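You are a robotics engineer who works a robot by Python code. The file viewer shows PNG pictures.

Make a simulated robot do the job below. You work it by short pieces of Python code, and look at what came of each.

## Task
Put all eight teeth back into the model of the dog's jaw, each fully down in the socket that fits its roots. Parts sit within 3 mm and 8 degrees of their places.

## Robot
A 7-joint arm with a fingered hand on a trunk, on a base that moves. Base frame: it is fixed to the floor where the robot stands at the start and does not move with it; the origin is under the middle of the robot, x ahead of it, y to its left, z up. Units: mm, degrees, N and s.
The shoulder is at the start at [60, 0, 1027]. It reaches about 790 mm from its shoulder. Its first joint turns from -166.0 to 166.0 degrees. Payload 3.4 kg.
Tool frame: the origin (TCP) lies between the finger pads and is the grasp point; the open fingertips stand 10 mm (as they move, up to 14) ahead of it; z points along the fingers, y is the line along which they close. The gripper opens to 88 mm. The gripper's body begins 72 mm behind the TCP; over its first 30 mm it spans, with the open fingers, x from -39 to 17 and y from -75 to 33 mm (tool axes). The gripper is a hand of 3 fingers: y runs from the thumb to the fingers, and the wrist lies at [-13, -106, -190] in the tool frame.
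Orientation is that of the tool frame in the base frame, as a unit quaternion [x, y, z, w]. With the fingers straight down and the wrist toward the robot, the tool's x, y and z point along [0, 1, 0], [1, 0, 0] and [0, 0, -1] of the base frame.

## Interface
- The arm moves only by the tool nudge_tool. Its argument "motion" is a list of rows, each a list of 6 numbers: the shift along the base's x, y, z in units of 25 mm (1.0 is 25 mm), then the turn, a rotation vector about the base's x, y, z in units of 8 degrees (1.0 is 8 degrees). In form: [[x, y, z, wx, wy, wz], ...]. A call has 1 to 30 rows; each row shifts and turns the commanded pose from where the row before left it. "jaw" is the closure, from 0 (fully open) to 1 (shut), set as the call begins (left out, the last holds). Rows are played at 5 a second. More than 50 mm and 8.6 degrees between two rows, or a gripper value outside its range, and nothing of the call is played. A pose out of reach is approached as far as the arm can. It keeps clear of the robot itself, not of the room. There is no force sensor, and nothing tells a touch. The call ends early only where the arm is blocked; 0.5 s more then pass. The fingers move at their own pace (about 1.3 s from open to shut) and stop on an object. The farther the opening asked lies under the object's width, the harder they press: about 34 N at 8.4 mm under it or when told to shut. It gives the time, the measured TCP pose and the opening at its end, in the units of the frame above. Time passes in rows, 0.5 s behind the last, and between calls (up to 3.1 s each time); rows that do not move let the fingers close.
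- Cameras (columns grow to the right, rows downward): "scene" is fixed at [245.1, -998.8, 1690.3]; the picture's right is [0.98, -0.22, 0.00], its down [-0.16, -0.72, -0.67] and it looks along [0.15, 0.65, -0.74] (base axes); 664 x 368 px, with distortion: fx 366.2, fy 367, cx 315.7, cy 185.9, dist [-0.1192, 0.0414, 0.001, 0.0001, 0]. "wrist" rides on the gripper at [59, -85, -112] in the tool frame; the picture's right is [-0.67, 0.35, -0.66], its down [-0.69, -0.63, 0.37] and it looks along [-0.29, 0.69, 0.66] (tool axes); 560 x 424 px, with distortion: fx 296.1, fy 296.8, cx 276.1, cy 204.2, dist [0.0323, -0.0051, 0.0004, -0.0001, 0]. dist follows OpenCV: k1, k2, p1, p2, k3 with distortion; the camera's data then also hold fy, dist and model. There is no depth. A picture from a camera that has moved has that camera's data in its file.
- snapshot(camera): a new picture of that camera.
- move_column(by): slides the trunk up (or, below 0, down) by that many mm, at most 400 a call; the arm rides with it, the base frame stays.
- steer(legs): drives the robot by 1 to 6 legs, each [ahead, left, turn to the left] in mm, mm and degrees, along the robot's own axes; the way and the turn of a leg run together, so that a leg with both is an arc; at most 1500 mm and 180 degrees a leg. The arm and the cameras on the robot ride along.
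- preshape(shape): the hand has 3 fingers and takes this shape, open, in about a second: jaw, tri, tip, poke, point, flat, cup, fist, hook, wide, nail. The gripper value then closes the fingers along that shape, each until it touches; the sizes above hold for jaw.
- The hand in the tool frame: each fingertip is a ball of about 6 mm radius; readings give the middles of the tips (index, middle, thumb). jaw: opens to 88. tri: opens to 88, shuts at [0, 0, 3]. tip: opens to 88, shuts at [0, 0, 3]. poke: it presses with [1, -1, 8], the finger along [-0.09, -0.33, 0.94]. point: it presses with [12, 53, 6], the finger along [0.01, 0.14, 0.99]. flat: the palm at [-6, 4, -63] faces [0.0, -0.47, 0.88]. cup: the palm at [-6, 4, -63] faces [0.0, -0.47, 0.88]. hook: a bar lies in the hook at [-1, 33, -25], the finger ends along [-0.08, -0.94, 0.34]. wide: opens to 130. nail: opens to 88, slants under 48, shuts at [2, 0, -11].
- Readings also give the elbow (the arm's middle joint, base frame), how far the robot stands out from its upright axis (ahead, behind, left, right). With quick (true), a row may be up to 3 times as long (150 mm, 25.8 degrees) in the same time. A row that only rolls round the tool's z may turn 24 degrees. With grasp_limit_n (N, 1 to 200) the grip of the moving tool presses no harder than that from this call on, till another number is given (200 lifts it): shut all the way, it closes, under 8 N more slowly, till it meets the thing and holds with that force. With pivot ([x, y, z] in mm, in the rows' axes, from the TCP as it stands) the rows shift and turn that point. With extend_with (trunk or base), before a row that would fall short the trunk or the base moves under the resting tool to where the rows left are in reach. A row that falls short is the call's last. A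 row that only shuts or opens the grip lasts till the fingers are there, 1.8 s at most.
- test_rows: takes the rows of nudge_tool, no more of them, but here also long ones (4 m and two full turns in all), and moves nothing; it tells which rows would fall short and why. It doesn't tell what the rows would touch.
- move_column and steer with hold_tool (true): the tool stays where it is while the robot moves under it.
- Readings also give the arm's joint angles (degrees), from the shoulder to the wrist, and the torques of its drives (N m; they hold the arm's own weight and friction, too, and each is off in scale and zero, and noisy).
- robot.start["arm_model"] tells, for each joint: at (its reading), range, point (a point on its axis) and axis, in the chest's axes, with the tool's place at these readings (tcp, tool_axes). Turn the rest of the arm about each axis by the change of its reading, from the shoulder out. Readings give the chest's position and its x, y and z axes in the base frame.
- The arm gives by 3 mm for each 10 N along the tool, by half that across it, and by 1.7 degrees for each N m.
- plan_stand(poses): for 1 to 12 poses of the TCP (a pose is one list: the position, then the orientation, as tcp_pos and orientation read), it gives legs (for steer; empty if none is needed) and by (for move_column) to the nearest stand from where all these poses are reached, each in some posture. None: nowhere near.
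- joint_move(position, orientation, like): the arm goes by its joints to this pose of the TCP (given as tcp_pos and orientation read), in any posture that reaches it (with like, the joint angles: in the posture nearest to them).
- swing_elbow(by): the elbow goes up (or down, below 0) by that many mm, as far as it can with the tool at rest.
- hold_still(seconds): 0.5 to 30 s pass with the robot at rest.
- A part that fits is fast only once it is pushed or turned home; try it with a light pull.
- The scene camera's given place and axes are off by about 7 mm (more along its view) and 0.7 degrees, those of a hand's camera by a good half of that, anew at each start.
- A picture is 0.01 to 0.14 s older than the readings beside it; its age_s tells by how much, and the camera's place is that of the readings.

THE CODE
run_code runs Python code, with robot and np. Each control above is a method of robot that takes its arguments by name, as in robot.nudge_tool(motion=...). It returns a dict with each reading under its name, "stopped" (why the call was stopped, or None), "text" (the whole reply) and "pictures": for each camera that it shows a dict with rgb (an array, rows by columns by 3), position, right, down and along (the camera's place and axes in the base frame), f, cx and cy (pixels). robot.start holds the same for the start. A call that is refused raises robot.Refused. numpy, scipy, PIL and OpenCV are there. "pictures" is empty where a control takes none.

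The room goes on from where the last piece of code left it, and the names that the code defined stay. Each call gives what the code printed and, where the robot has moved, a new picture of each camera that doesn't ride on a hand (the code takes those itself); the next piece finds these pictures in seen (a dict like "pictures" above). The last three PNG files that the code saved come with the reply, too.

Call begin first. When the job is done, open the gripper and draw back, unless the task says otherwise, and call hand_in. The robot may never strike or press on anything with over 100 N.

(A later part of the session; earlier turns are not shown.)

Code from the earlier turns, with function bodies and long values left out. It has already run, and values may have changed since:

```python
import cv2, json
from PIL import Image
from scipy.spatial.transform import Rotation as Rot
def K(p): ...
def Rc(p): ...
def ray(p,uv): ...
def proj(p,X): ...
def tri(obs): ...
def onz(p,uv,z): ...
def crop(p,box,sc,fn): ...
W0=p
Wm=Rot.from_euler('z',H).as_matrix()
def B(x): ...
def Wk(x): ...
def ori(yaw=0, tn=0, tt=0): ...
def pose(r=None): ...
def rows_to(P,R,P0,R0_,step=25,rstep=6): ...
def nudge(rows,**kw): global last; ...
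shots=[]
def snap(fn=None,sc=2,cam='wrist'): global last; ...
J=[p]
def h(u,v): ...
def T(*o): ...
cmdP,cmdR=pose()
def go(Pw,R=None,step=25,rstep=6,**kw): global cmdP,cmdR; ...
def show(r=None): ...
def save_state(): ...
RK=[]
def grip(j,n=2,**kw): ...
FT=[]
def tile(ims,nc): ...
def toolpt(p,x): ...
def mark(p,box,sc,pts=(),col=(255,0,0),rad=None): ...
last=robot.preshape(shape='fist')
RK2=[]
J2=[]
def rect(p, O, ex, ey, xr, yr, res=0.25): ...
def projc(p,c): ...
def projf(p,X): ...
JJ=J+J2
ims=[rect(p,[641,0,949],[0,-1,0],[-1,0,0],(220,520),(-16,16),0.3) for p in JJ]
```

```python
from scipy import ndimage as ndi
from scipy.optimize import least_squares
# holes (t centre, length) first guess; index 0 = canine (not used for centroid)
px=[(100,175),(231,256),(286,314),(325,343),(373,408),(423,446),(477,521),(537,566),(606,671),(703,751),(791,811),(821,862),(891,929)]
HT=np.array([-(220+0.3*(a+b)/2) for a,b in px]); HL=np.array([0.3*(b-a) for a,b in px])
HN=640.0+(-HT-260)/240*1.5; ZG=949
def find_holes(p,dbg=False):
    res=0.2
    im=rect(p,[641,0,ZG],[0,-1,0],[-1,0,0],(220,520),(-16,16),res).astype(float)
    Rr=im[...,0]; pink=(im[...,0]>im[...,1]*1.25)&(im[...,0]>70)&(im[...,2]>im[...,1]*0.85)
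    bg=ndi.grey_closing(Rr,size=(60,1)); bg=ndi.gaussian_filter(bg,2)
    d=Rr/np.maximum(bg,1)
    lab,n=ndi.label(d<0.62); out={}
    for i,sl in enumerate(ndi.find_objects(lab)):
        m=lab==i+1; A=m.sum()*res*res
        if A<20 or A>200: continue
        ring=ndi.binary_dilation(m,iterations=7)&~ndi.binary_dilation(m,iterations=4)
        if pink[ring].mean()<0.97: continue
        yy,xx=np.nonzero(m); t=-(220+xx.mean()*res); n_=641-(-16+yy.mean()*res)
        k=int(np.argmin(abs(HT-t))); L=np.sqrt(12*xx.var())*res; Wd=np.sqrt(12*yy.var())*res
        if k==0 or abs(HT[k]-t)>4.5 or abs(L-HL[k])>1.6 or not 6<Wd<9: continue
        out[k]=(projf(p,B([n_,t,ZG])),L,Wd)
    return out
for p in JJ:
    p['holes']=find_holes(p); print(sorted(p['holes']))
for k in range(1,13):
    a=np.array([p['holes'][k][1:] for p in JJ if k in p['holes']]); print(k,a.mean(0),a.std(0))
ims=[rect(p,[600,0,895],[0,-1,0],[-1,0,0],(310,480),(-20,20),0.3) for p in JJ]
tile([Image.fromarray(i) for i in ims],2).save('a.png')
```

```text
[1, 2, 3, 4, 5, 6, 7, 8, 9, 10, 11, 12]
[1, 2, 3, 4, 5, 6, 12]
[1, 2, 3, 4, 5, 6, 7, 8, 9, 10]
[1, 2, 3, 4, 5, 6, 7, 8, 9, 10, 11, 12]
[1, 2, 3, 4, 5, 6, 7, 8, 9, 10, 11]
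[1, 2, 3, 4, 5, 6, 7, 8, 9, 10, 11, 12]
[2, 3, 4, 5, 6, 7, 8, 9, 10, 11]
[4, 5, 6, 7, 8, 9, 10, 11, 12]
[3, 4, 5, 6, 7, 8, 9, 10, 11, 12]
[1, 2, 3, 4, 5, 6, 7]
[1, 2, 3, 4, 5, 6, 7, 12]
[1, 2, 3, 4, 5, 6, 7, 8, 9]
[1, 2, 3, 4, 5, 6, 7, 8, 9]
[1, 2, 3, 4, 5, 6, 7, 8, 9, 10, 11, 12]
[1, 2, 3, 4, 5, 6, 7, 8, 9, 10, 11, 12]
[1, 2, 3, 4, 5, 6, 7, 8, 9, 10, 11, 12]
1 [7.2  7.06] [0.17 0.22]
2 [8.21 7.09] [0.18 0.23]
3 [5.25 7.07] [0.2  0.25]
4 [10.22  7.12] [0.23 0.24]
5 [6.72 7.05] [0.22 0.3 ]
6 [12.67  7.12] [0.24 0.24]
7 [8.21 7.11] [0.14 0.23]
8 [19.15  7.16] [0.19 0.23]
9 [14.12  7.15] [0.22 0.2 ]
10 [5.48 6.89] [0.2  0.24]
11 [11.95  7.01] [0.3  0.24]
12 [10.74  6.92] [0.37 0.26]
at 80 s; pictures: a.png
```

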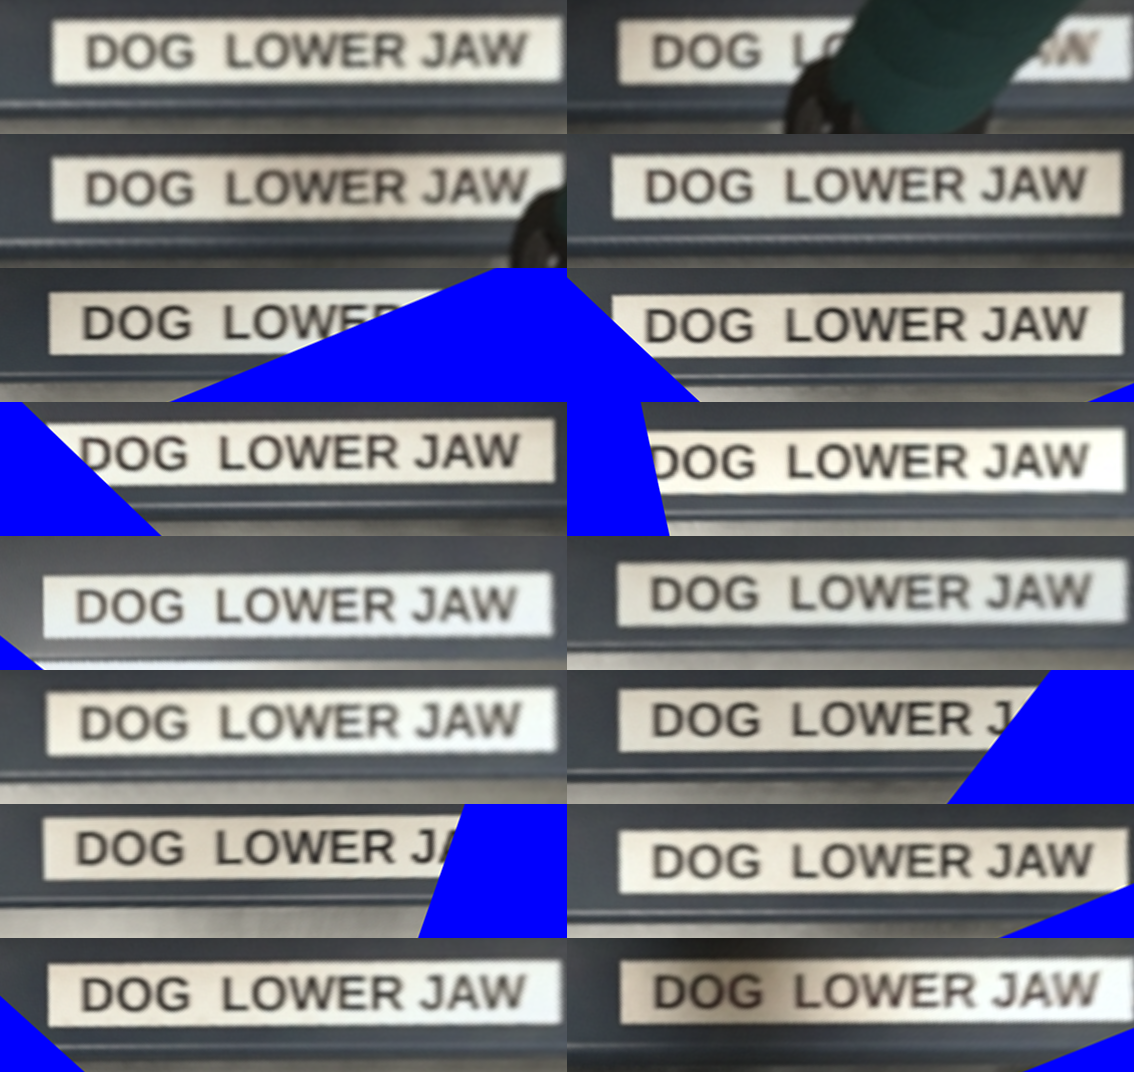

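```python
def labrect(p): return cv2.cvtColor(rect(p,[600,0,895],[0,-1,0],[-1,0,0],(305,490),(-22,20),0.25),cv2.COLOR_RGB2GRAY).astype(np.float32)
LT=labrect(JJ[5]); LC=[(int((t-305)/.25),int((22-3)/.25)) for t in (338,358,385,410,440,466)]
def subpk(c):
    _,mx,_,(x,y)=cv2.minMaxLoc(c)
    if not(0<x<c.shape[1]-1 and 0<y<c.shape[0]-1): return None
    dx=(c[y,x-1]-c[y,x+1])/(2*(c[y,x-1]+c[y,x+1]-2*c[y,x])); dy=(c[y-1,x]-c[y+1,x])/(2*(c[y-1,x]+c[y+1,x]-2*c[y,x]))
    return x+dx,y+dy,mx
def find_label(p):
    im=labrect(p); out={}; a,b,m=52,46,22
    for k,(x,y) in enumerate(LC):
        c=cv2.matchTemplate(im[y-b-m:y+b+m+1,x-a-m:x+a+m+1],LT[y-b:y+b+1,x-a:x+a+1],cv2.TM_CCOEFF_NORMED)
        r=subpk(c)
        if r and r[2]>0.95:
            out[k]=projf(p,B([600-(-22+(y+r[1]-m)*.25),-(305+(x+r[0]-m)*.25),895]))
    return out
for p in JJ: p['lab']=find_label(p); print(sorted(p['lab']),end=' ')
# nominal hand-eye from the data
def toolpose(p): return p['tcp'],Rot.from_quat(p['quat']).as_matrix()
E=np.array([(p['position']-p['tcp'])@toolpose(p)[1] for p in shots]); print(E.mean(0),E.std(0))
ER=Rot.from_matrix([toolpose(p)[1].T@Rc(p) for p in shots]); ERm=ER.mean(); print((ER*ERm.inv()).as_rotvec(degrees=True).std(0))
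Ep=E.mean(0); ERm=ERm.as_matrix()
def corr(p,he,dp=np.zeros(6)):
    # returns true camera position, axes (base); he: mount error (camera axes), dp: tool pose error (base axes, about the TCP)
    R=Rc(p); pos=p['position']+R@he[:3]; R=R@Rot.from_rotvec(he[3:],degrees=True).as_matrix()
    D=Rot.from_rotvec(dp[3:],degrees=True).as_matrix()
    return p['tcp']+D@(pos-p['tcp'])+dp[:3],D@R
def unpack(x):
    he=x[:6]; n0,sl,zg=x[6:9]; ht=x[9:21]; zl=x[21]; L=x[22:34].reshape(6,2); dps=x[34:].reshape(-1,6)
    Hh=np.c_[n0+sl*(ht+400),ht,np.full(12,zg)]; return he,Hh,np.c_[L,np.full(6,zl)],dps
def res(x):
    he,Hh,L,dps=unpack(x); out=[he[:3]/3,he[3:]/0.4]
    for p,dp in zip(JJ,dps):
        pos,R=corr(p,he,dp)
        X=np.array([Hh[k-1] for k in p['holes']]+[L[k] for k in p['lab']])@Wm.T
        uv=np.array([v[0] for v in p['holes'].values()]+list(p['lab'].values()))
        out+=[((projc(p,(X-pos)@R)-uv)/0.15).ravel(),dp[:3]/0.7,dp[3:]/0.12]
    return np.concatenate(out)
x0=np.r_[np.zeros(6),641,0,949,HT[1:],895,np.array([[603,-(305+x*.25)] for x,y in LC]).ravel(),np.zeros(6*len(JJ))]
sol=least_squares(res,x0,loss='soft_l1'); he,Hh,Lb,dps=unpack(sol.x)
cov=np.linalg.inv(sol.jac.T@sol.jac)
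print('he',he,np.sqrt(np.diag(cov))[:9]); print(Hh); print(Lb); print(dps); print(np.sqrt(np.mean(sol.fun**2)))
```

```text
[1, 2, 3, 4, 5] [1] [1, 2, 3, 4] [1, 2, 3, 4, 5] [1, 2] [0, 1, 2, 3, 4, 5] [1, 2, 3, 4, 5] [1, 2, 3, 4, 5] [1, 2, 3, 4, 5] [1, 2, 3, 4, 5] [1, 2, 3, 4, 5] [1, 2, 3] [1, 2, 3] [1, 2, 3, 4, 5] [1, 2, 3, 4, 5] [1, 3, 4, 5] [  59.76  -85.24 -112.28] [0.86 0.91 0.53]
[0.04 0.09 0.07]
he [-2.69 -0.6   1.57  0.15 -0.26  0.24] [0.91 0.72 0.96 0.12 0.09 0.12 0.56 0.   1.18]
[[ 640.85 -289.92  946.22]
 [ 640.93 -306.92  946.22]
 [ 640.98 -317.4   946.22]
 [ 641.06 -334.15  946.22]
 [ 641.13 -347.39  946.22]
 [ 641.22 -366.66  946.22]
 [ 641.3  -382.4   946.22]
 [ 641.43 -408.41  946.22]
 [ 641.56 -434.87  946.22]
 [ 641.66 -456.6   946.22]
 [ 641.72 -468.87  946.22]
 [ 641.82 -489.4   946.22]]
[[ 603.49 -335.72  895.48]
 [ 603.47 -355.43  895.48]
 [ 603.46 -382.01  895.48]
 [ 603.45 -406.59  895.48]
 [ 603.44 -436.01  895.48]
 [ 603.43 -461.49  895.48]]
[[-0.14  0.57  0.1  -0.    0.07  0.06]
 [-0.27 -0.44  0.36  0.02  0.01 -0.02]
 [ 1.05  0.37 -0.3  -0.01 -0.01  0.03]
 [-0.08 -0.54 -0.56  0.    0.01  0.02]
 [-0.53 -0.63 -0.25  0.05 -0.   -0.01]
 [ 0.28 -0.83 -0.2  -0.02 -0.05  0.01]
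 [-0.71  0.31  0.27  0.1  -0.   -0.01]
 [-0.65  0.43 -0.64 -0.02  0.01  0.01]
 [ 0.28 -0.27  0.31 -0.03 -0.01 -0.1 ]
 [-0.07  0.26  0.3  -0.04  0.03 -0.01]
 [-0.26 -0.89  0.21 -0.01  0.02 -0.03]
 [ 0.64  1.06  0.33  0.   -0.    0.  ]
 [-0.74 -0.21  0.34  0.01  0.04 -0.06]
 [ 0.58  0.2  -0.68 -0.08 -0.02  0.11]
 [ 1.06 -0.12 -0.31 -0.04 -0.04  0.  ]
 [ 0.08  0.68  0.4   0.03 -0.01  0.04]]
0.3266248539884158
at 80 s; pictures: none, as the robot has not moved
```

```python
CP=Ep+ERm@he[:3]; CR=ERm@Rot.from_rotvec(he[3:],degrees=True).as_matrix()
print(CP,CR)
def projtool(x,p=W0): return projc(p,(np.atleast_2d(np.array(x,float))-CP)@CR)
ims=[]
for p in [FT[i] for i in (1,3,6,8,11,13)]:
    X=np.array(p['tips']); d=(X-CP)@CR[:,2]; uv=projtool(X)
    q=dict(p); q['rgb']=np.clip(255*(p['rgb']/255.)**0.6,0,255).astype(np.uint8)
    ims.append(mark(q,(215,190,325,345),5,uv,rad=6*296/d))
tile(ims,3).save('a.png')
```

```text
[  61.53  -84.71 -109.69] [[-0.67 -0.68 -0.28]
 [ 0.35 -0.63  0.69]
 [-0.65  0.37  0.66]]
at 80 s; pictures: a.png
```

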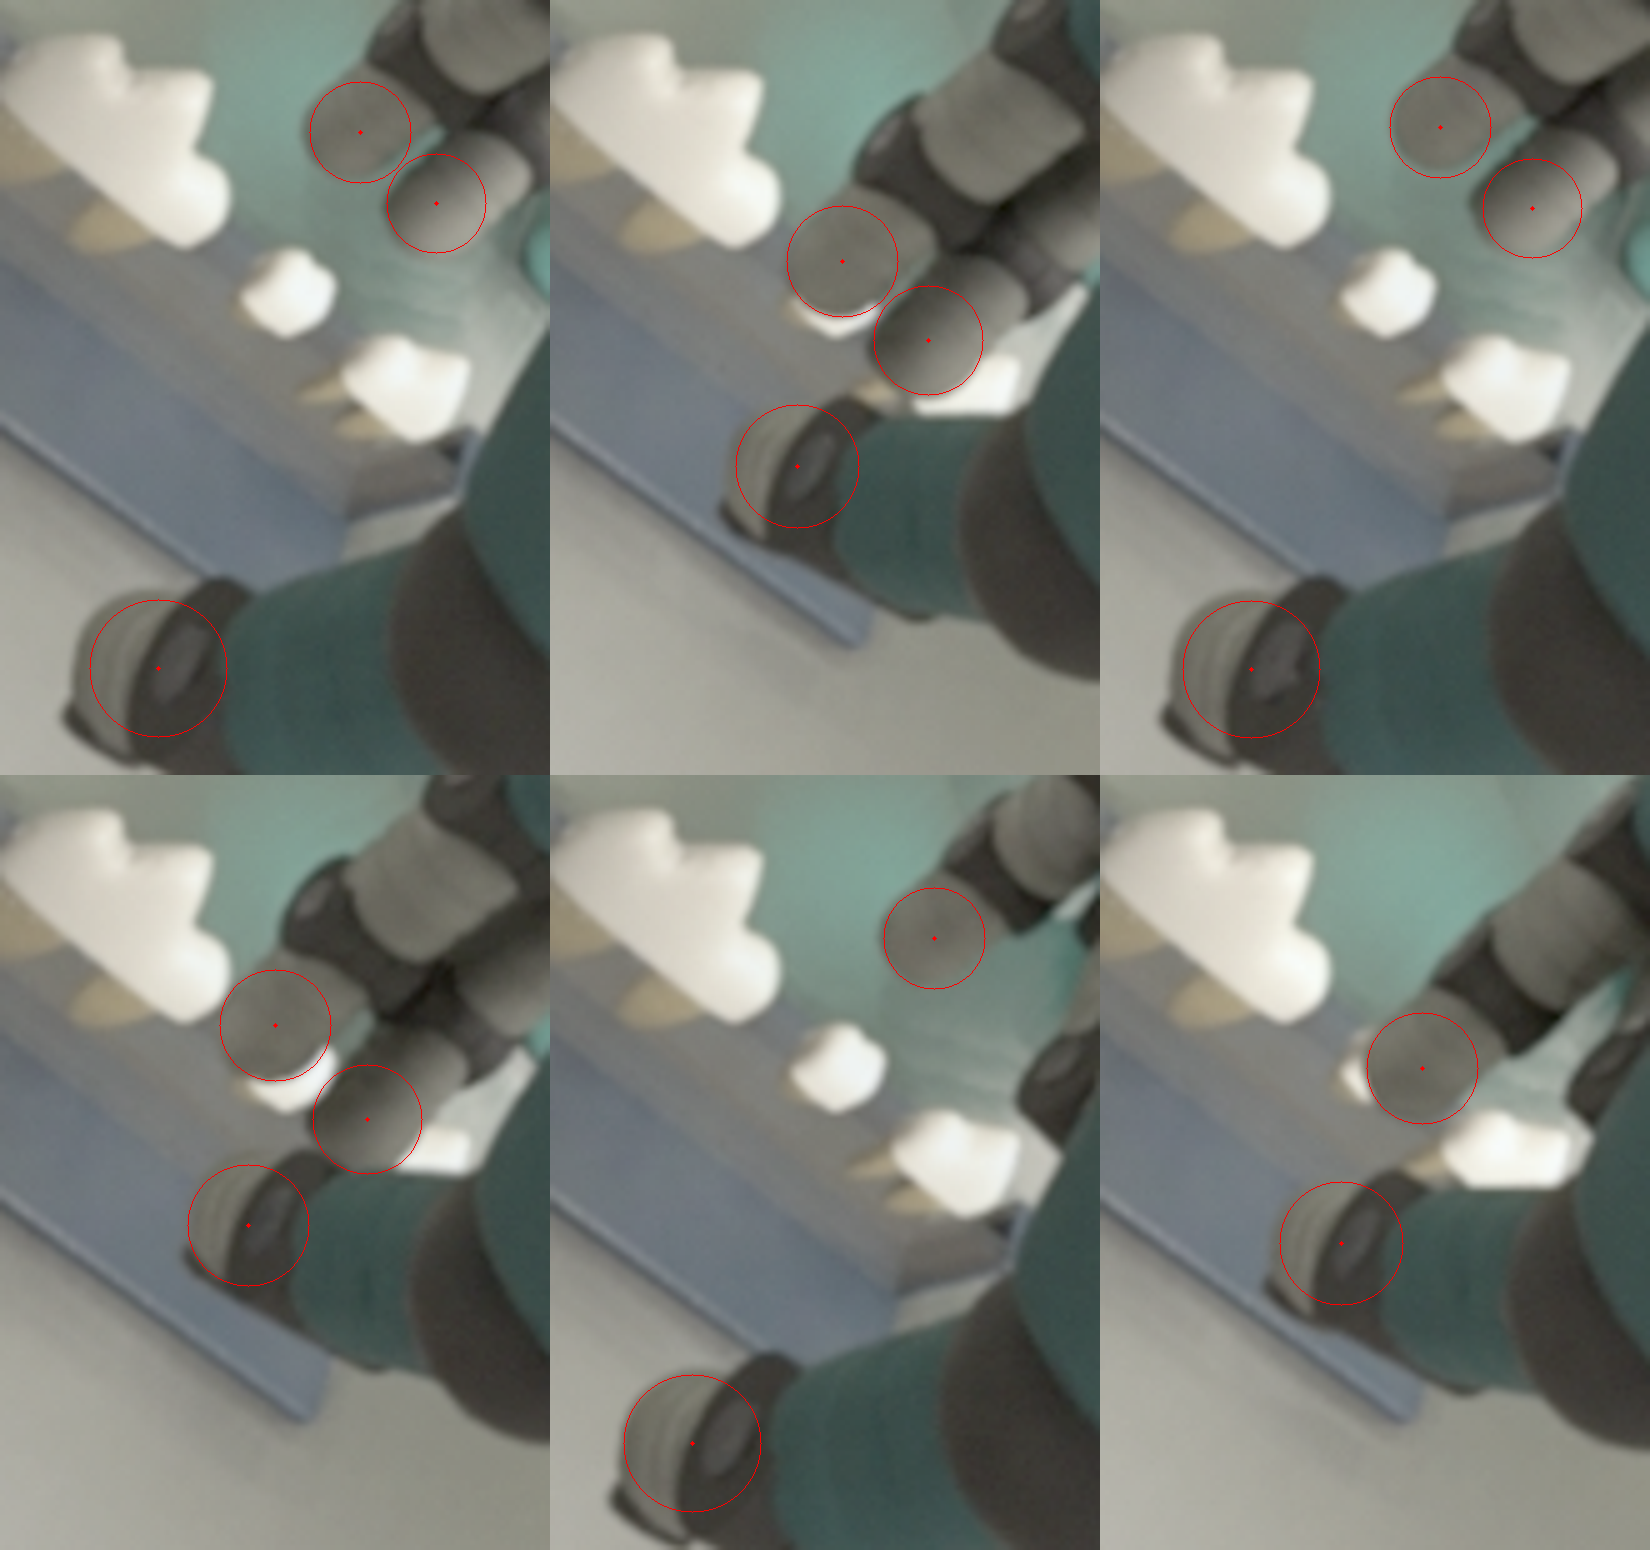

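```python
def fix(p):
    q=dict(p)
    Rt=Rot.from_matrix([Rot.from_quat(p['quat']).as_matrix(),Rc(p)@ERm.T]).mean().as_matrix()
    P=0.5*(p['tcp']+p['position']-Rt@Ep)
    return setpose(q,P,Rt)
def setpose(q,P,Rt):
    q=dict(q); q['P']=P; q['Rt']=Rt; q['position']=P+Rt@CP; R=Rt@CR; q['right'],q['down'],q['along']=R.T
    return q
A=[fix(p) for p in RK+RK2]
print('canine tip'); T((A[2],(335,212)),(A[3],(353,209)))
print('M1 tip'); T((A[0],(255,166)),(A[1],(453,349)),(A[2],(609,485)),(A[4],(505,413)),(A[5],(280,207)))
print('P3 tip'); T((A[0],(422,341)),(A[1],(573,480)),(A[5],(471,430)))
print('P4 tip'); T((A[2],(231,174)),(A[3],(197,167)))
print('M1 root'); T((A[3],(570,660)),(A[4],(412,547)),(A[5],(202,392)))
print('P2 root'); T((A[0],(109,168)),(A[3],(490,571)),(A[4],(295,430)),(A[5],(24,222)))
print('P3 root'); T((A[0],(355,376)),(A[1],(505,501)),(A[3],(671,721)),(A[4],(540,625)),(A[5],(366,492)))
print('M2 root'); T((A[1],(183,238)),(A[3],(362,471)),(A[4],(117,294)))
print('P4 root'); T((A[2],(217,274)),(A[3],(138,322)))
print('C root'); T((A[1],(50,160)),(A[2],(267,331)),(A[3],(204,402)))
print('plate'); T((A[0],(358,491)),(A[1],(507,605)),(A[4],(569,781)),(A[5],(385,659)))
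crop(RK2[3],(0,0,560,424),2,'a.png')
```

```text
canine tip
[656.62 201.27 978.04] [0.7, 0.7]
M1 tip
[672.2   34.49 962.63] [1.1, 0.9, 0.8, 1.0, 0.6]
P3 tip
[680.21 -53.69 948.44] [0.7, 0.7, 0.3]
P4 tip
[655.47 237.12 954.26] [0.8, 0.8]
M1 root
[672.02  16.48 896.73] [1.3, 0.0, 1.2]
P2 root
[664.46  78.01 909.06] [0.6, 1.5, 0.8, 0.9]
P3 root
[673.66 -44.72 906.39] [1.9, 1.1, 1.8, 0.3, 0.9]
M2 root
[663.16 141.65 906.54] [0.7, 1.3, 0.9]
P4 root
[652.52 223.58 904.04] [0.4, 0.4]
C root
[657.19 195.01 891.79] [0.9, 1.3, 0.9]
plate
[637.94 -83.43 888.24] [1.0, 2.1, 0.6, 1.2]
at 80 s; pictures: a.png
```

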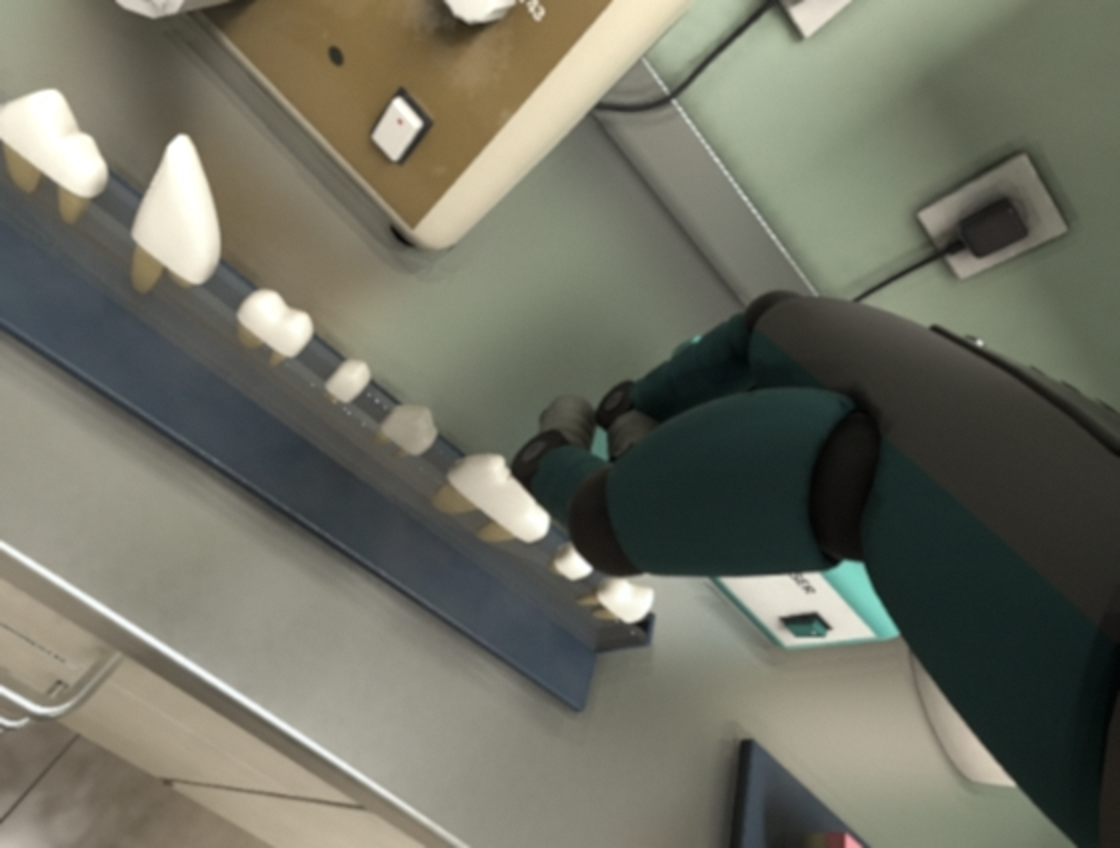

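```python
def grid(im,xr,yr,res,st=10,flipy=True):
    im=im.copy(); ov=im.copy()
    for x in range(int(np.ceil(xr[0]/st))*st,int(xr[1]),st):
        c=int(round((x-xr[0])/res)); cv2.line(ov,(c,0),(c,im.shape[0]),(0,255,255),1); 
    for y in range(int(np.ceil(yr[0]/st))*st,int(yr[1]),st):
        c=int(round((y-yr[0])/res)); cv2.line(ov,(0,c),(im.shape[1],c),(0,255,255),1)
    im=cv2.addWeighted(im,0.8,ov,0.2,0)
    for x in range(int(np.ceil(xr[0]/st))*st,int(xr[1]),st):
        cv2.putText(im,str(-x),(int((x-xr[0])/res)+1,10),cv2.FONT_HERSHEY_PLAIN,0.8,(255,255,0),1)
    for y in range(int(np.ceil(yr[0]/st))*st,int(yr[1]),st):
        cv2.putText(im,str(-y),(1,int((y-yr[0])/res)-1),cv2.FONT_HERSHEY_PLAIN,0.8,(255,255,0),1)
    return im
RA=np.radians(4.9); RO=np.array([674.5,0,0]); RU=np.array([-np.sin(RA),np.cos(RA),0]); RN=np.array([np.cos(RA),np.sin(RA),0])
def elev(p,O,U,sr,zr,res=0.15,st=10):
    xr=(-sr[1],-sr[0]); yr=(-zr[1],-zr[0])
    return grid(rect(p,O,-U,[0,0,-1],xr,yr,res),xr,yr,res,st)
Image.fromarray(np.vstack([elev(A[3],RO,RU,(55,265),(885,985)),elev(A[4],RO,RU,(-30,180),(885,970))])).save('a.png')
Image.fromarray(np.vstack([elev(A[5],RO,RU,(-90,120),(885,970)),elev(A[0],RO,RU,(-90,120),(885,970))])).save('b.png')
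JF=[]
for p,dp in zip(JJ,dps):
    pos,R=corr(p,he,dp); Rt=R@CR.T; JF.append(setpose(p,pos-Rt@CP,Rt))
JA=np.radians(0.28); JO=np.array([639.44,0,0]); JU=np.array([-np.sin(JA),np.cos(JA),0]); JN=np.array([np.cos(JA),np.sin(JA),0])
Image.fromarray(np.vstack([elev(JF[i],JO-10*JN,JU,(-510,-230),(895,960),0.2) for i in (15,2,3,6)])).save('c.png')
```

```text
at 80 s; pictures: a.png, b.png, c.png
```

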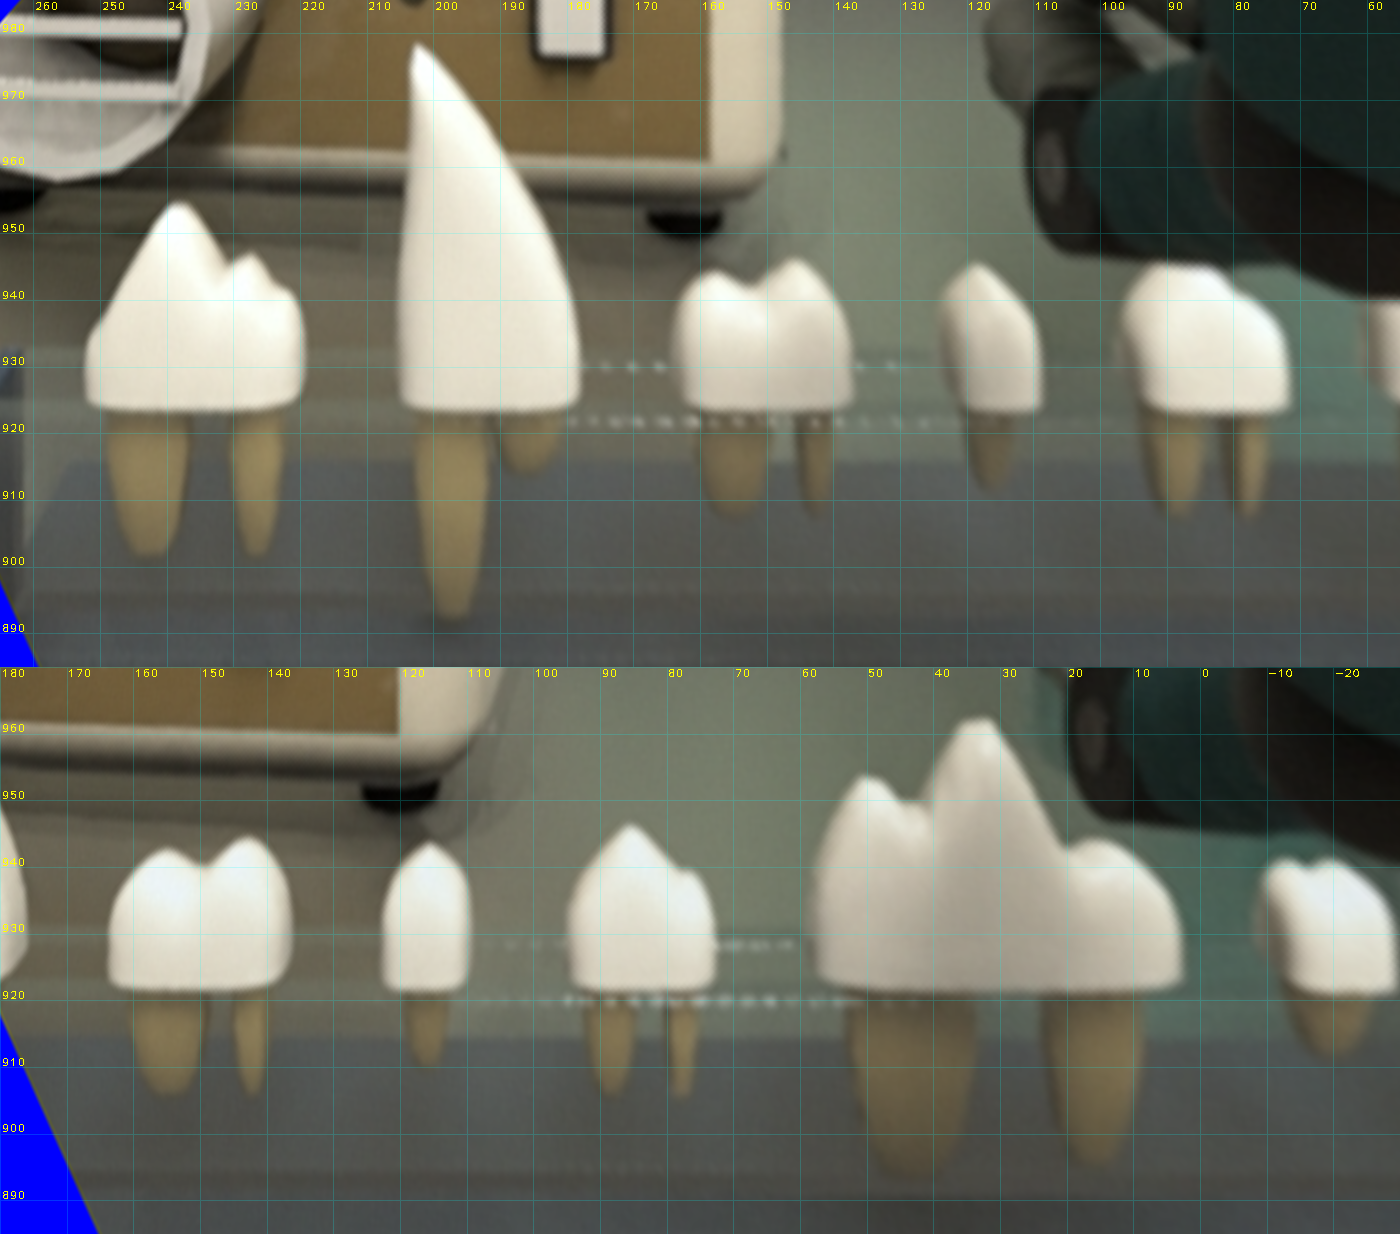

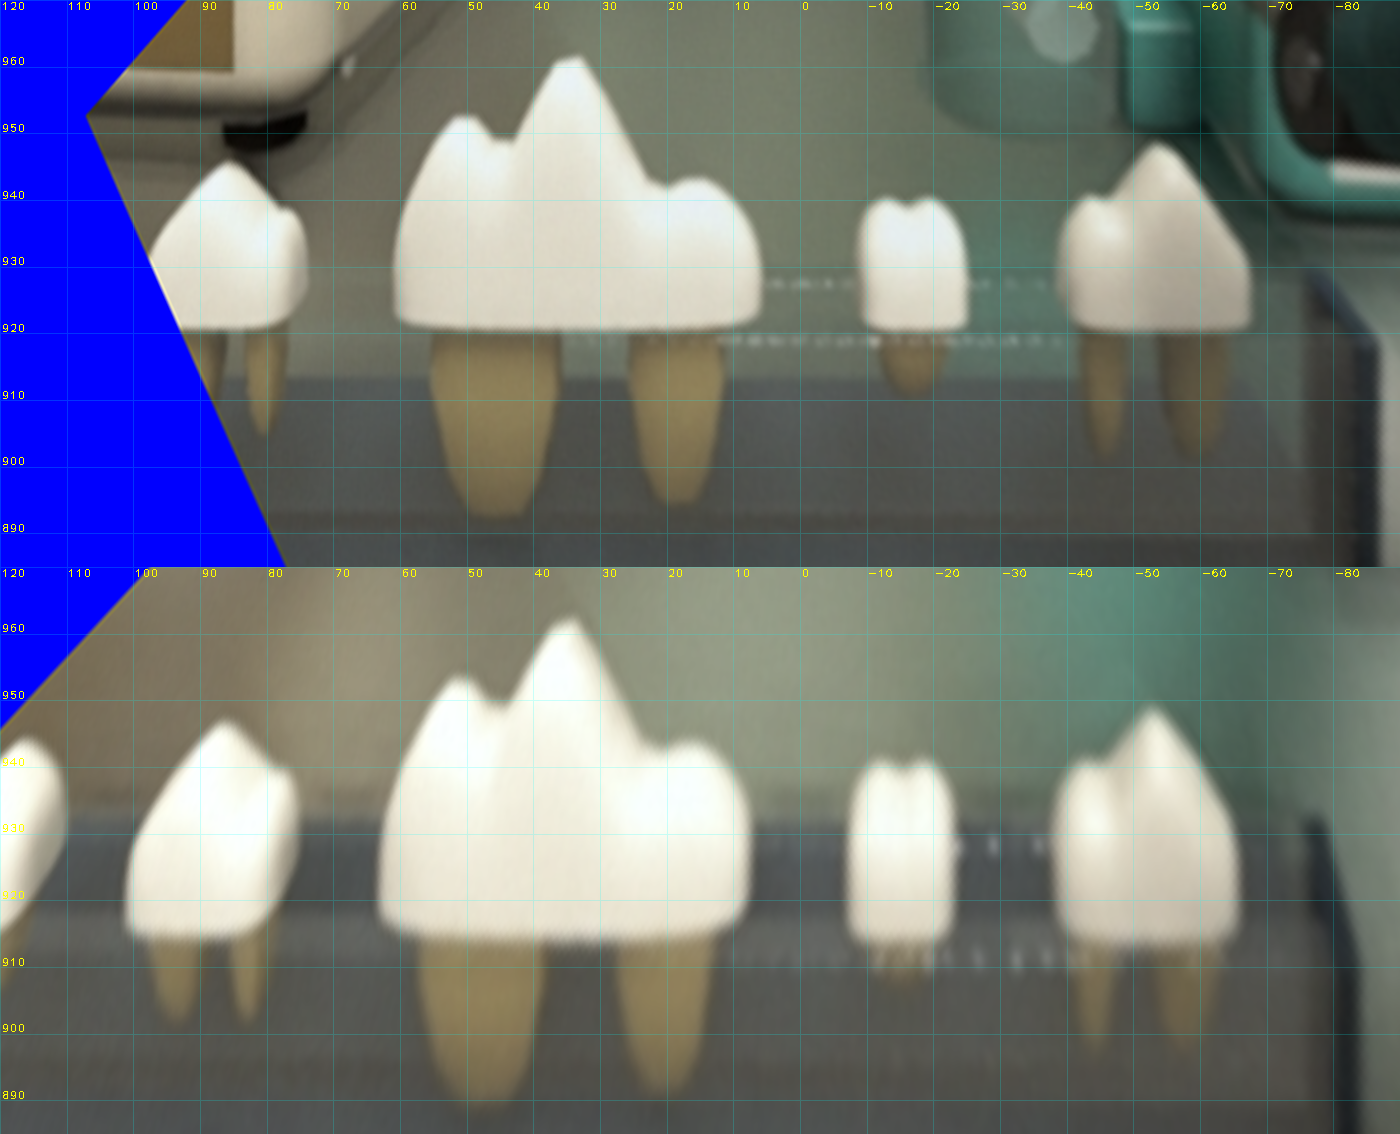

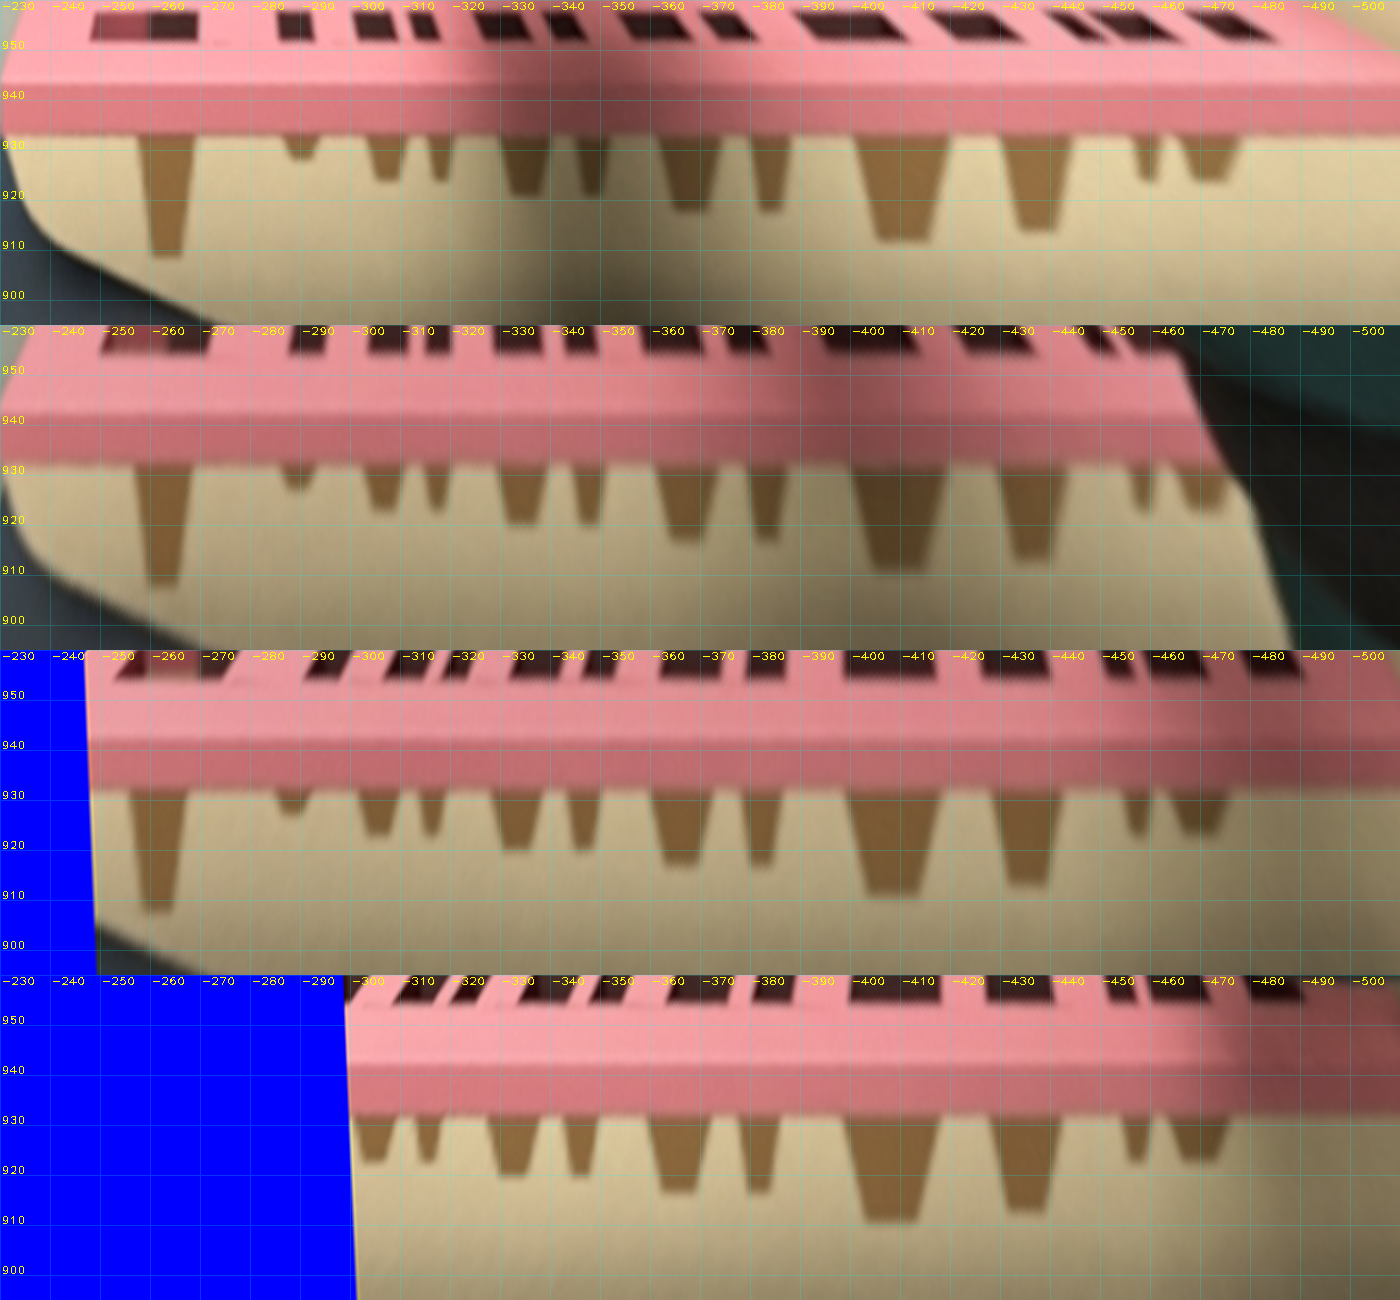

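```python
cmdR=Rot.from_euler('z',-1.15,degrees=True)*cmdR
go([640,-330,1020],ori(tt=5))
ims=[];CS=[]
for t_ in (-295,-322,-350):
    go([683,t_,985],ori(tt=20)); show(); p=snap(); p['holes']=find_holes(p); CS.append(p)
    q=fix(p); ims.append(grid(rect(q,JO+[0,0,946.2],-JU,-JN,(235,325),(-14,14),0.08),(235,325),(-14,14),0.08)); print(Wk(q['position']))
Image.fromarray(np.vstack(ims)).save('a.png'); crop(CS[1],(0,0,560,424),2,'b.png')
```

```text
t 82.6 W [ 683.48 -294.57  984.2 ] err [ 0.48  0.43 -0.8 ] roterr [-0.19  0.19 -0.29] grip 0.1 stop None q [27.3, 35.5, 9.9, 65.0, -0.4, 63.9, -19.4]
[ 641.97 -231.95 1115.73]
t 83.5 W [ 681.99 -320.04  984.5 ] err [-1.01  1.96 -0.5 ] roterr [-0.16  0.03 -0.29] grip 0.1 stop None q [29.6, 38.4, 9.7, 60.3, 0.2, 66.0, -22.4]
[ 641.17 -258.25 1116.03]
t 84.3 W [ 683.98 -348.12  984.  ] err [ 0.98  1.88 -1.  ] roterr [-0.16  0.03 -0.29] grip 0.1 stop None q [31.8, 42.3, 9.4, 53.8, 0.7, 68.9, -25.4]
[ 642.59 -286.71 1116.09]
at 84 s; pictures: scene, a.png, b.png
```

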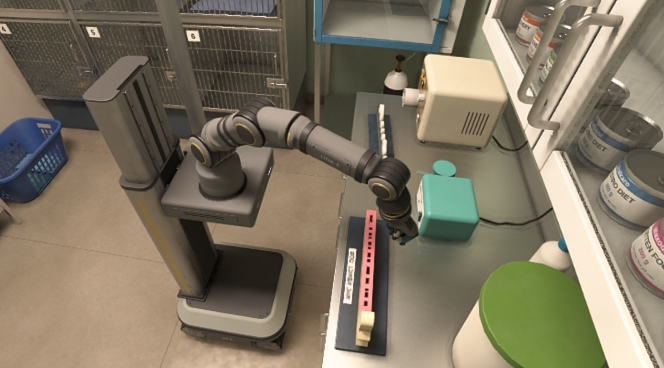

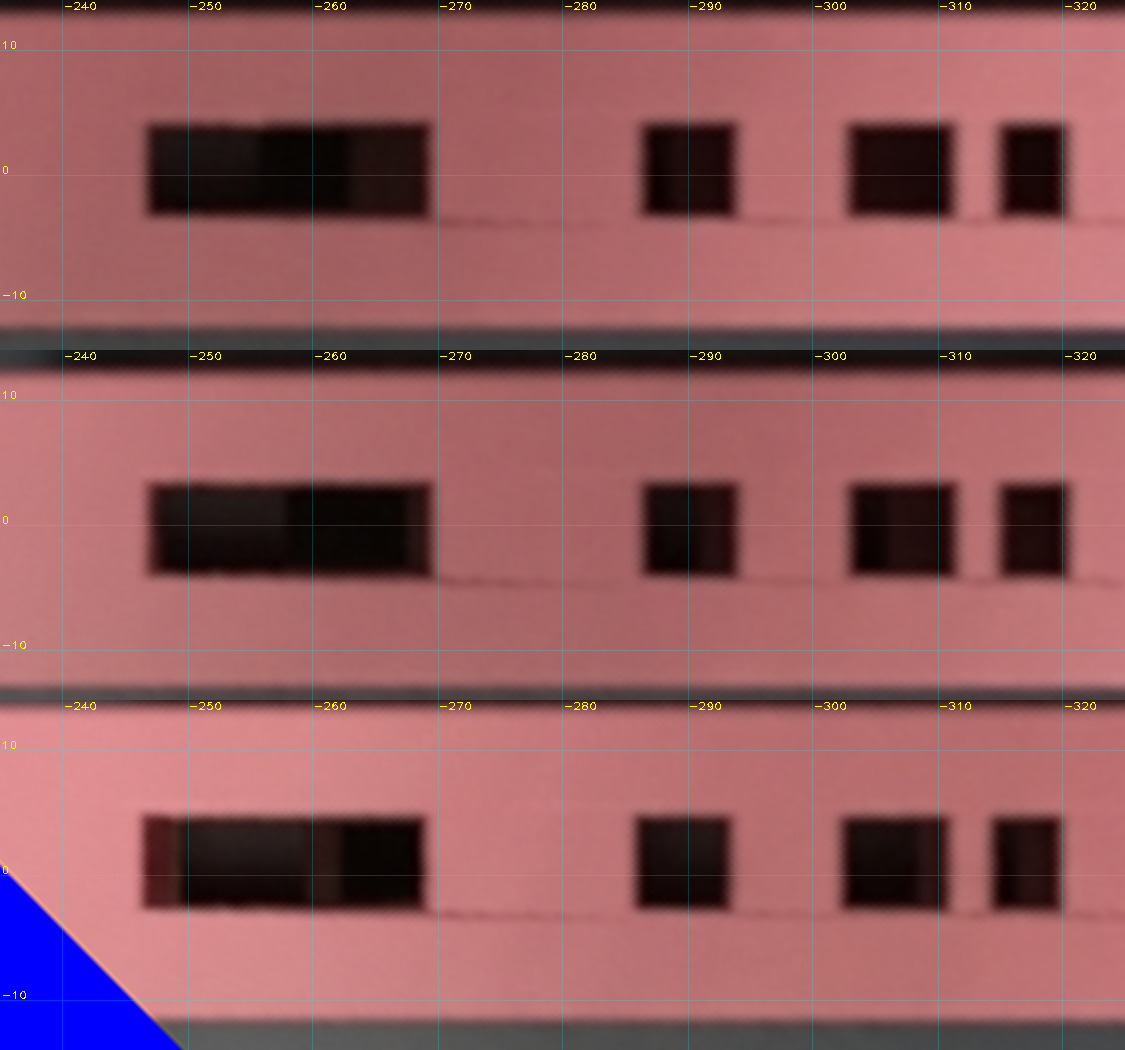

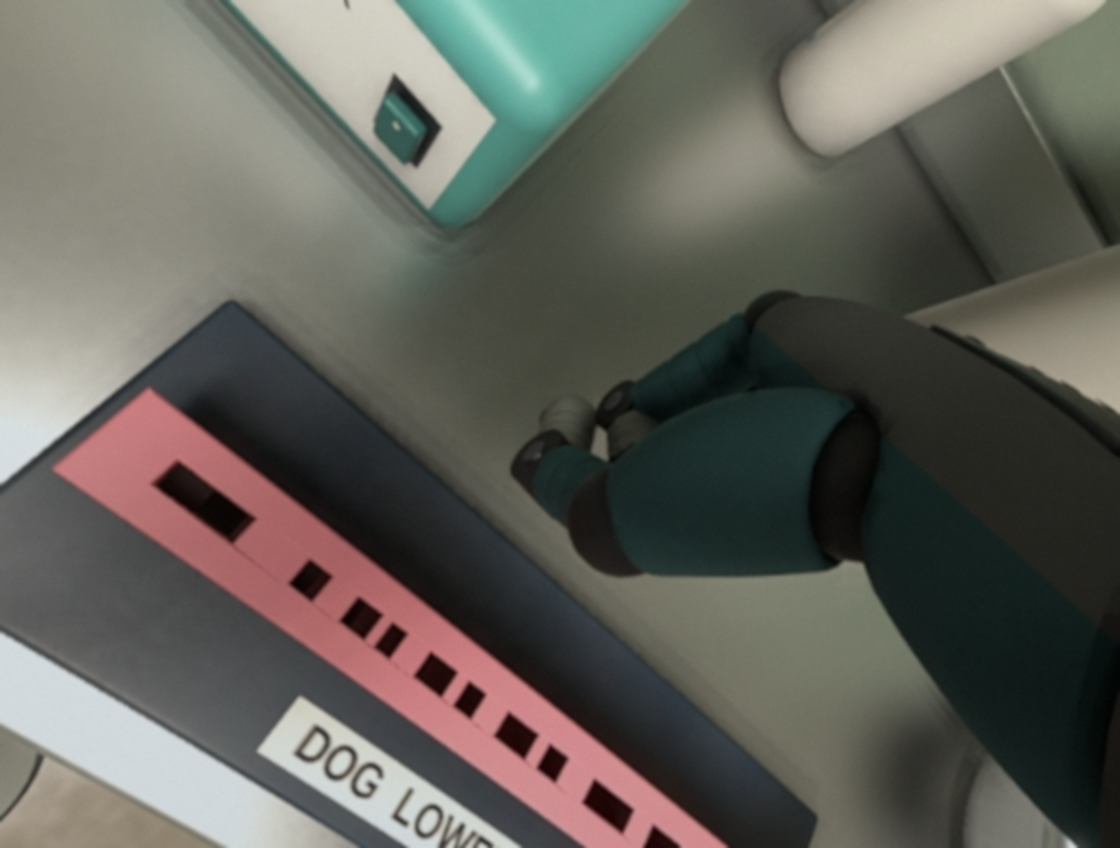

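```python
print('nozzle');T((A[2],(283,95)),(A[3],(213,138)))
print('warmer dot');T((A[2],(422,118)),(A[3],(372,187)),(A[4],(197,17)),(A[6],(336,56)))
print('warmer knob');T((A[2],(560,63)),(A[3],(542,122)))
print('bucket lid left');T((JF[1],(975,205)),(JF[2],(905,110)),(JF[3],(835,10)))
print('ramus top');T((JF[4],(805,848)),(JF[10],(2*400,2*(757-424))))
print('handle');T((JF[0],(238,735)),(JF[2],(268,738)),(JF[3],(172,680)))
print('gum end');T((JF[3],(568,500)),(JF[5],(632,703)),(JF[1],(765,685)))
am=robot.start['arm_model']; AP=np.array(am['point']); AX=np.array(am['axis']); AX/=np.linalg.norm(AX,axis=1)[:,None]; Q0=np.array(am['at']); QR=np.array(am['range'])
def fk(q):
    R=np.eye(3); t=np.zeros(3); pts=[]
    for i in range(7):
        pts.append(R@AP[i]+t)
        Ri=Rot.from_rotvec(AX[i]*np.radians(q[i]-Q0[i])).as_matrix()
        t=R@(AP[i]-Ri@AP[i])+t; R=R@Ri
    return R@np.array(am['tcp'])+t,R@np.array(am['tool_axes']).T,pts
def ik(Pw,R,chest,q0):
    Pc=np.array(Pw,float)-chest; Rw=Wm.T@R.as_matrix()
    def f(q):
        p_,R_,_=fk(q); return np.r_[p_-Pc,Rot.from_matrix(R_@Rw.T).as_rotvec(degrees=True)*3,(q-q0)*0.003]
    s_=least_squares(f,np.clip(q0,QR[:,0]+1,QR[:,1]-1),bounds=(QR[:,0],QR[:,1])); return s_.x,np.linalg.norm(s_.fun[:6])
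print(Wk(last['chest position']),fk(last['joint angles'])[0]+Wk(last['chest position']),Wk(last['tcp_pos']))
for chest in ([235,-130,1027],[235,-130,1110],[235,-200,1110],[250,-180,1110]):
    print(chest)
    for t_ in (-258,-340,-465):
        q,e=ik([641,t_,955],ori(yaw=180),np.array(chest),np.array([20,40,0,60,0,90,150.])); print('  ',t_,q,round(e,1))
```

```text
nozzle
[732.78 266.88 931.  ] [1.2, 1.2]
warmer dot
[782.29 222.07 948.32] [0.8, 1.6, 1.1, 0.1]
warmer knob
[ 769.26  187.43 1030.39] [0.4, 0.4]
bucket lid left
[ 961.75 -454.39 1111.16] [3.0, 1.1, 1.9]
ramus top
[ 757.03 -805.03  787.16] [0.3, 0.3]
handle
[ 553.58 -459.24  665.66] [1.7, 1.3, 0.4]
gum end
[ 653.2  -514.5   946.93] [0.5, 0.6, 0.2]
[ 131.13 -130.4  1026.1 ] [ 682.87 -351.06  984.22] [ 683.98 -348.12  984.  ]
[235, -130, 1027]
   -258 [ 12.19  31.46  -2.93  80.91  -7.75 103.47 165.45] 0.0
   -340 [ 19.06  38.    -7.08  70.78 -11.3  104.96 154.42] 0.0
   -465 [ 29.59  60.5  -18.77  33.71  -8.89 115.   135.03] 0.0
[235, -130, 1110]
   -258 [ 11.58  38.75  -3.72  85.62  -6.77  91.56 166.78] 0.0
   -340 [ 18.72  44.61  -7.35  75.9   -9.89  93.56 156.87] 0.0
   -465 [ 31.08  62.76 -10.97  44.11 -12.71 103.05 141.66] 0.0
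[235, -200, 1110]
   -258 [ -0.98  36.58  -8.8   89.69   0.52  90.77 172.  ] 0.0
   -340 [ 12.61  39.41  -4.3   84.55  -7.29  91.76 165.32] 0.0
   -465 [ 23.8   50.65  -9.24  65.6  -11.38  96.18 150.3 ] 0.0
[250, -180, 1110]
   -258 [  5.77  33.93  -3.45  93.66  -3.64  89.02 172.  ] 0.0
   -340 [ 14.74  37.74  -5.23  87.42  -8.61  90.08 162.84] 0.0
   -465 [ 25.97  50.01 -10.09  66.84 -12.33  94.74 147.78] 0.0
at 84 s; pictures: none, as the robot has not moved
```

```python
for chest in ([235,-140,1027],[235,-140,940]):
    print(chest)
    for s_ in (236,192,150,116,84,34,-17,-53):
        q,e=ik(RO+RU*s_+[0,0,935],ori(yaw=4.9),np.array(chest),np.array([-30,0,0,100,0,40,30.])); print('  rack',s_,q,round(e,1))
    for t_ in (-290,-375,-490):
        q,e=ik([641,t_,955],ori(),np.array(chest),np.array([30,0,0,100,0,40,-30.])); print('  jaw',t_,q,round(e,1))
```

```text
[235, -140, 1027]
  rack 236 [-63.11  26.88 -11.08  92.4  -35.2   41.13  72.25] 0.0
  rack 192 [-57.86  20.2   -8.88 101.96 -39.04  37.13  72.66] 0.0
  rack 150 [-51.65  14.48  -6.55 109.76 -41.75  33.54  71.71] 0.0
  rack 116 [-46.07  10.3   -4.84 115.23 -42.85  30.57  69.56] 0.0
  rack 84 [-40.56   6.74  -3.56 119.7  -42.71  27.67  66.11] 0.0
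  rack 34 [-31.79   2.01  -2.48 125.37 -39.44  22.99  57.08] 0.0
  rack -17 [-23.75  -1.54  -3.48 129.38 -30.51  18.53  41.5 ] 0.0
  rack -53 [-20.44  -3.1   -7.05 131.06 -19.88  16.18  25.72] 0.0
  jaw -290 [ 27.2   -4.92  -6.77 128.75  40.28  30.5  -64.71] 0.0
  jaw -375 [ 44.23   6.44  -1.82 115.89  44.15  38.8  -76.62] 0.0
  jaw -490 [ 63.19  24.84   8.32  91.22  36.91  48.22 -77.53] 0.0
[235, -140, 940]
  rack 236 [-57.2   21.25  -3.68  83.49 -32.57  53.98  63.68] 0.0
  rack 192 [-50.58  13.98  -0.36  93.34 -33.88  50.07  62.27] 0.0
  rack 150 [-43.7    7.81   2.21 101.18 -33.45  46.47  59.05] 0.0
  rack 116 [-38.12   3.28   3.55 106.59 -31.85  43.58  54.92] 0.0
  rack 84 [-33.2   -0.58   3.94 110.96 -29.36  40.94  49.76] 0.0
  rack 34 [-26.96  -5.69   2.27 116.4  -23.91  37.25  39.39] 0.0
  rack -17 [-23.17  -9.5   -2.67 120.2  -17.35  34.48  26.76] 0.0
  rack -53 [-21.97 -11.25  -7.84 121.77 -12.61  33.25  17.18] 0.0
  jaw -290 [ 25.28 -11.62  -7.93 118.34  26.06  44.19 -47.67] 0.0
  jaw -375 [ 38.36   0.47  -7.66 106.02  33.91  51.12 -62.44] 0.0
  jaw -490 [ 58.7   20.4    2.73  80.93  33.89  60.83 -68.5 ] 0.0
at 84 s; pictures: none, as the robot has not moved
```

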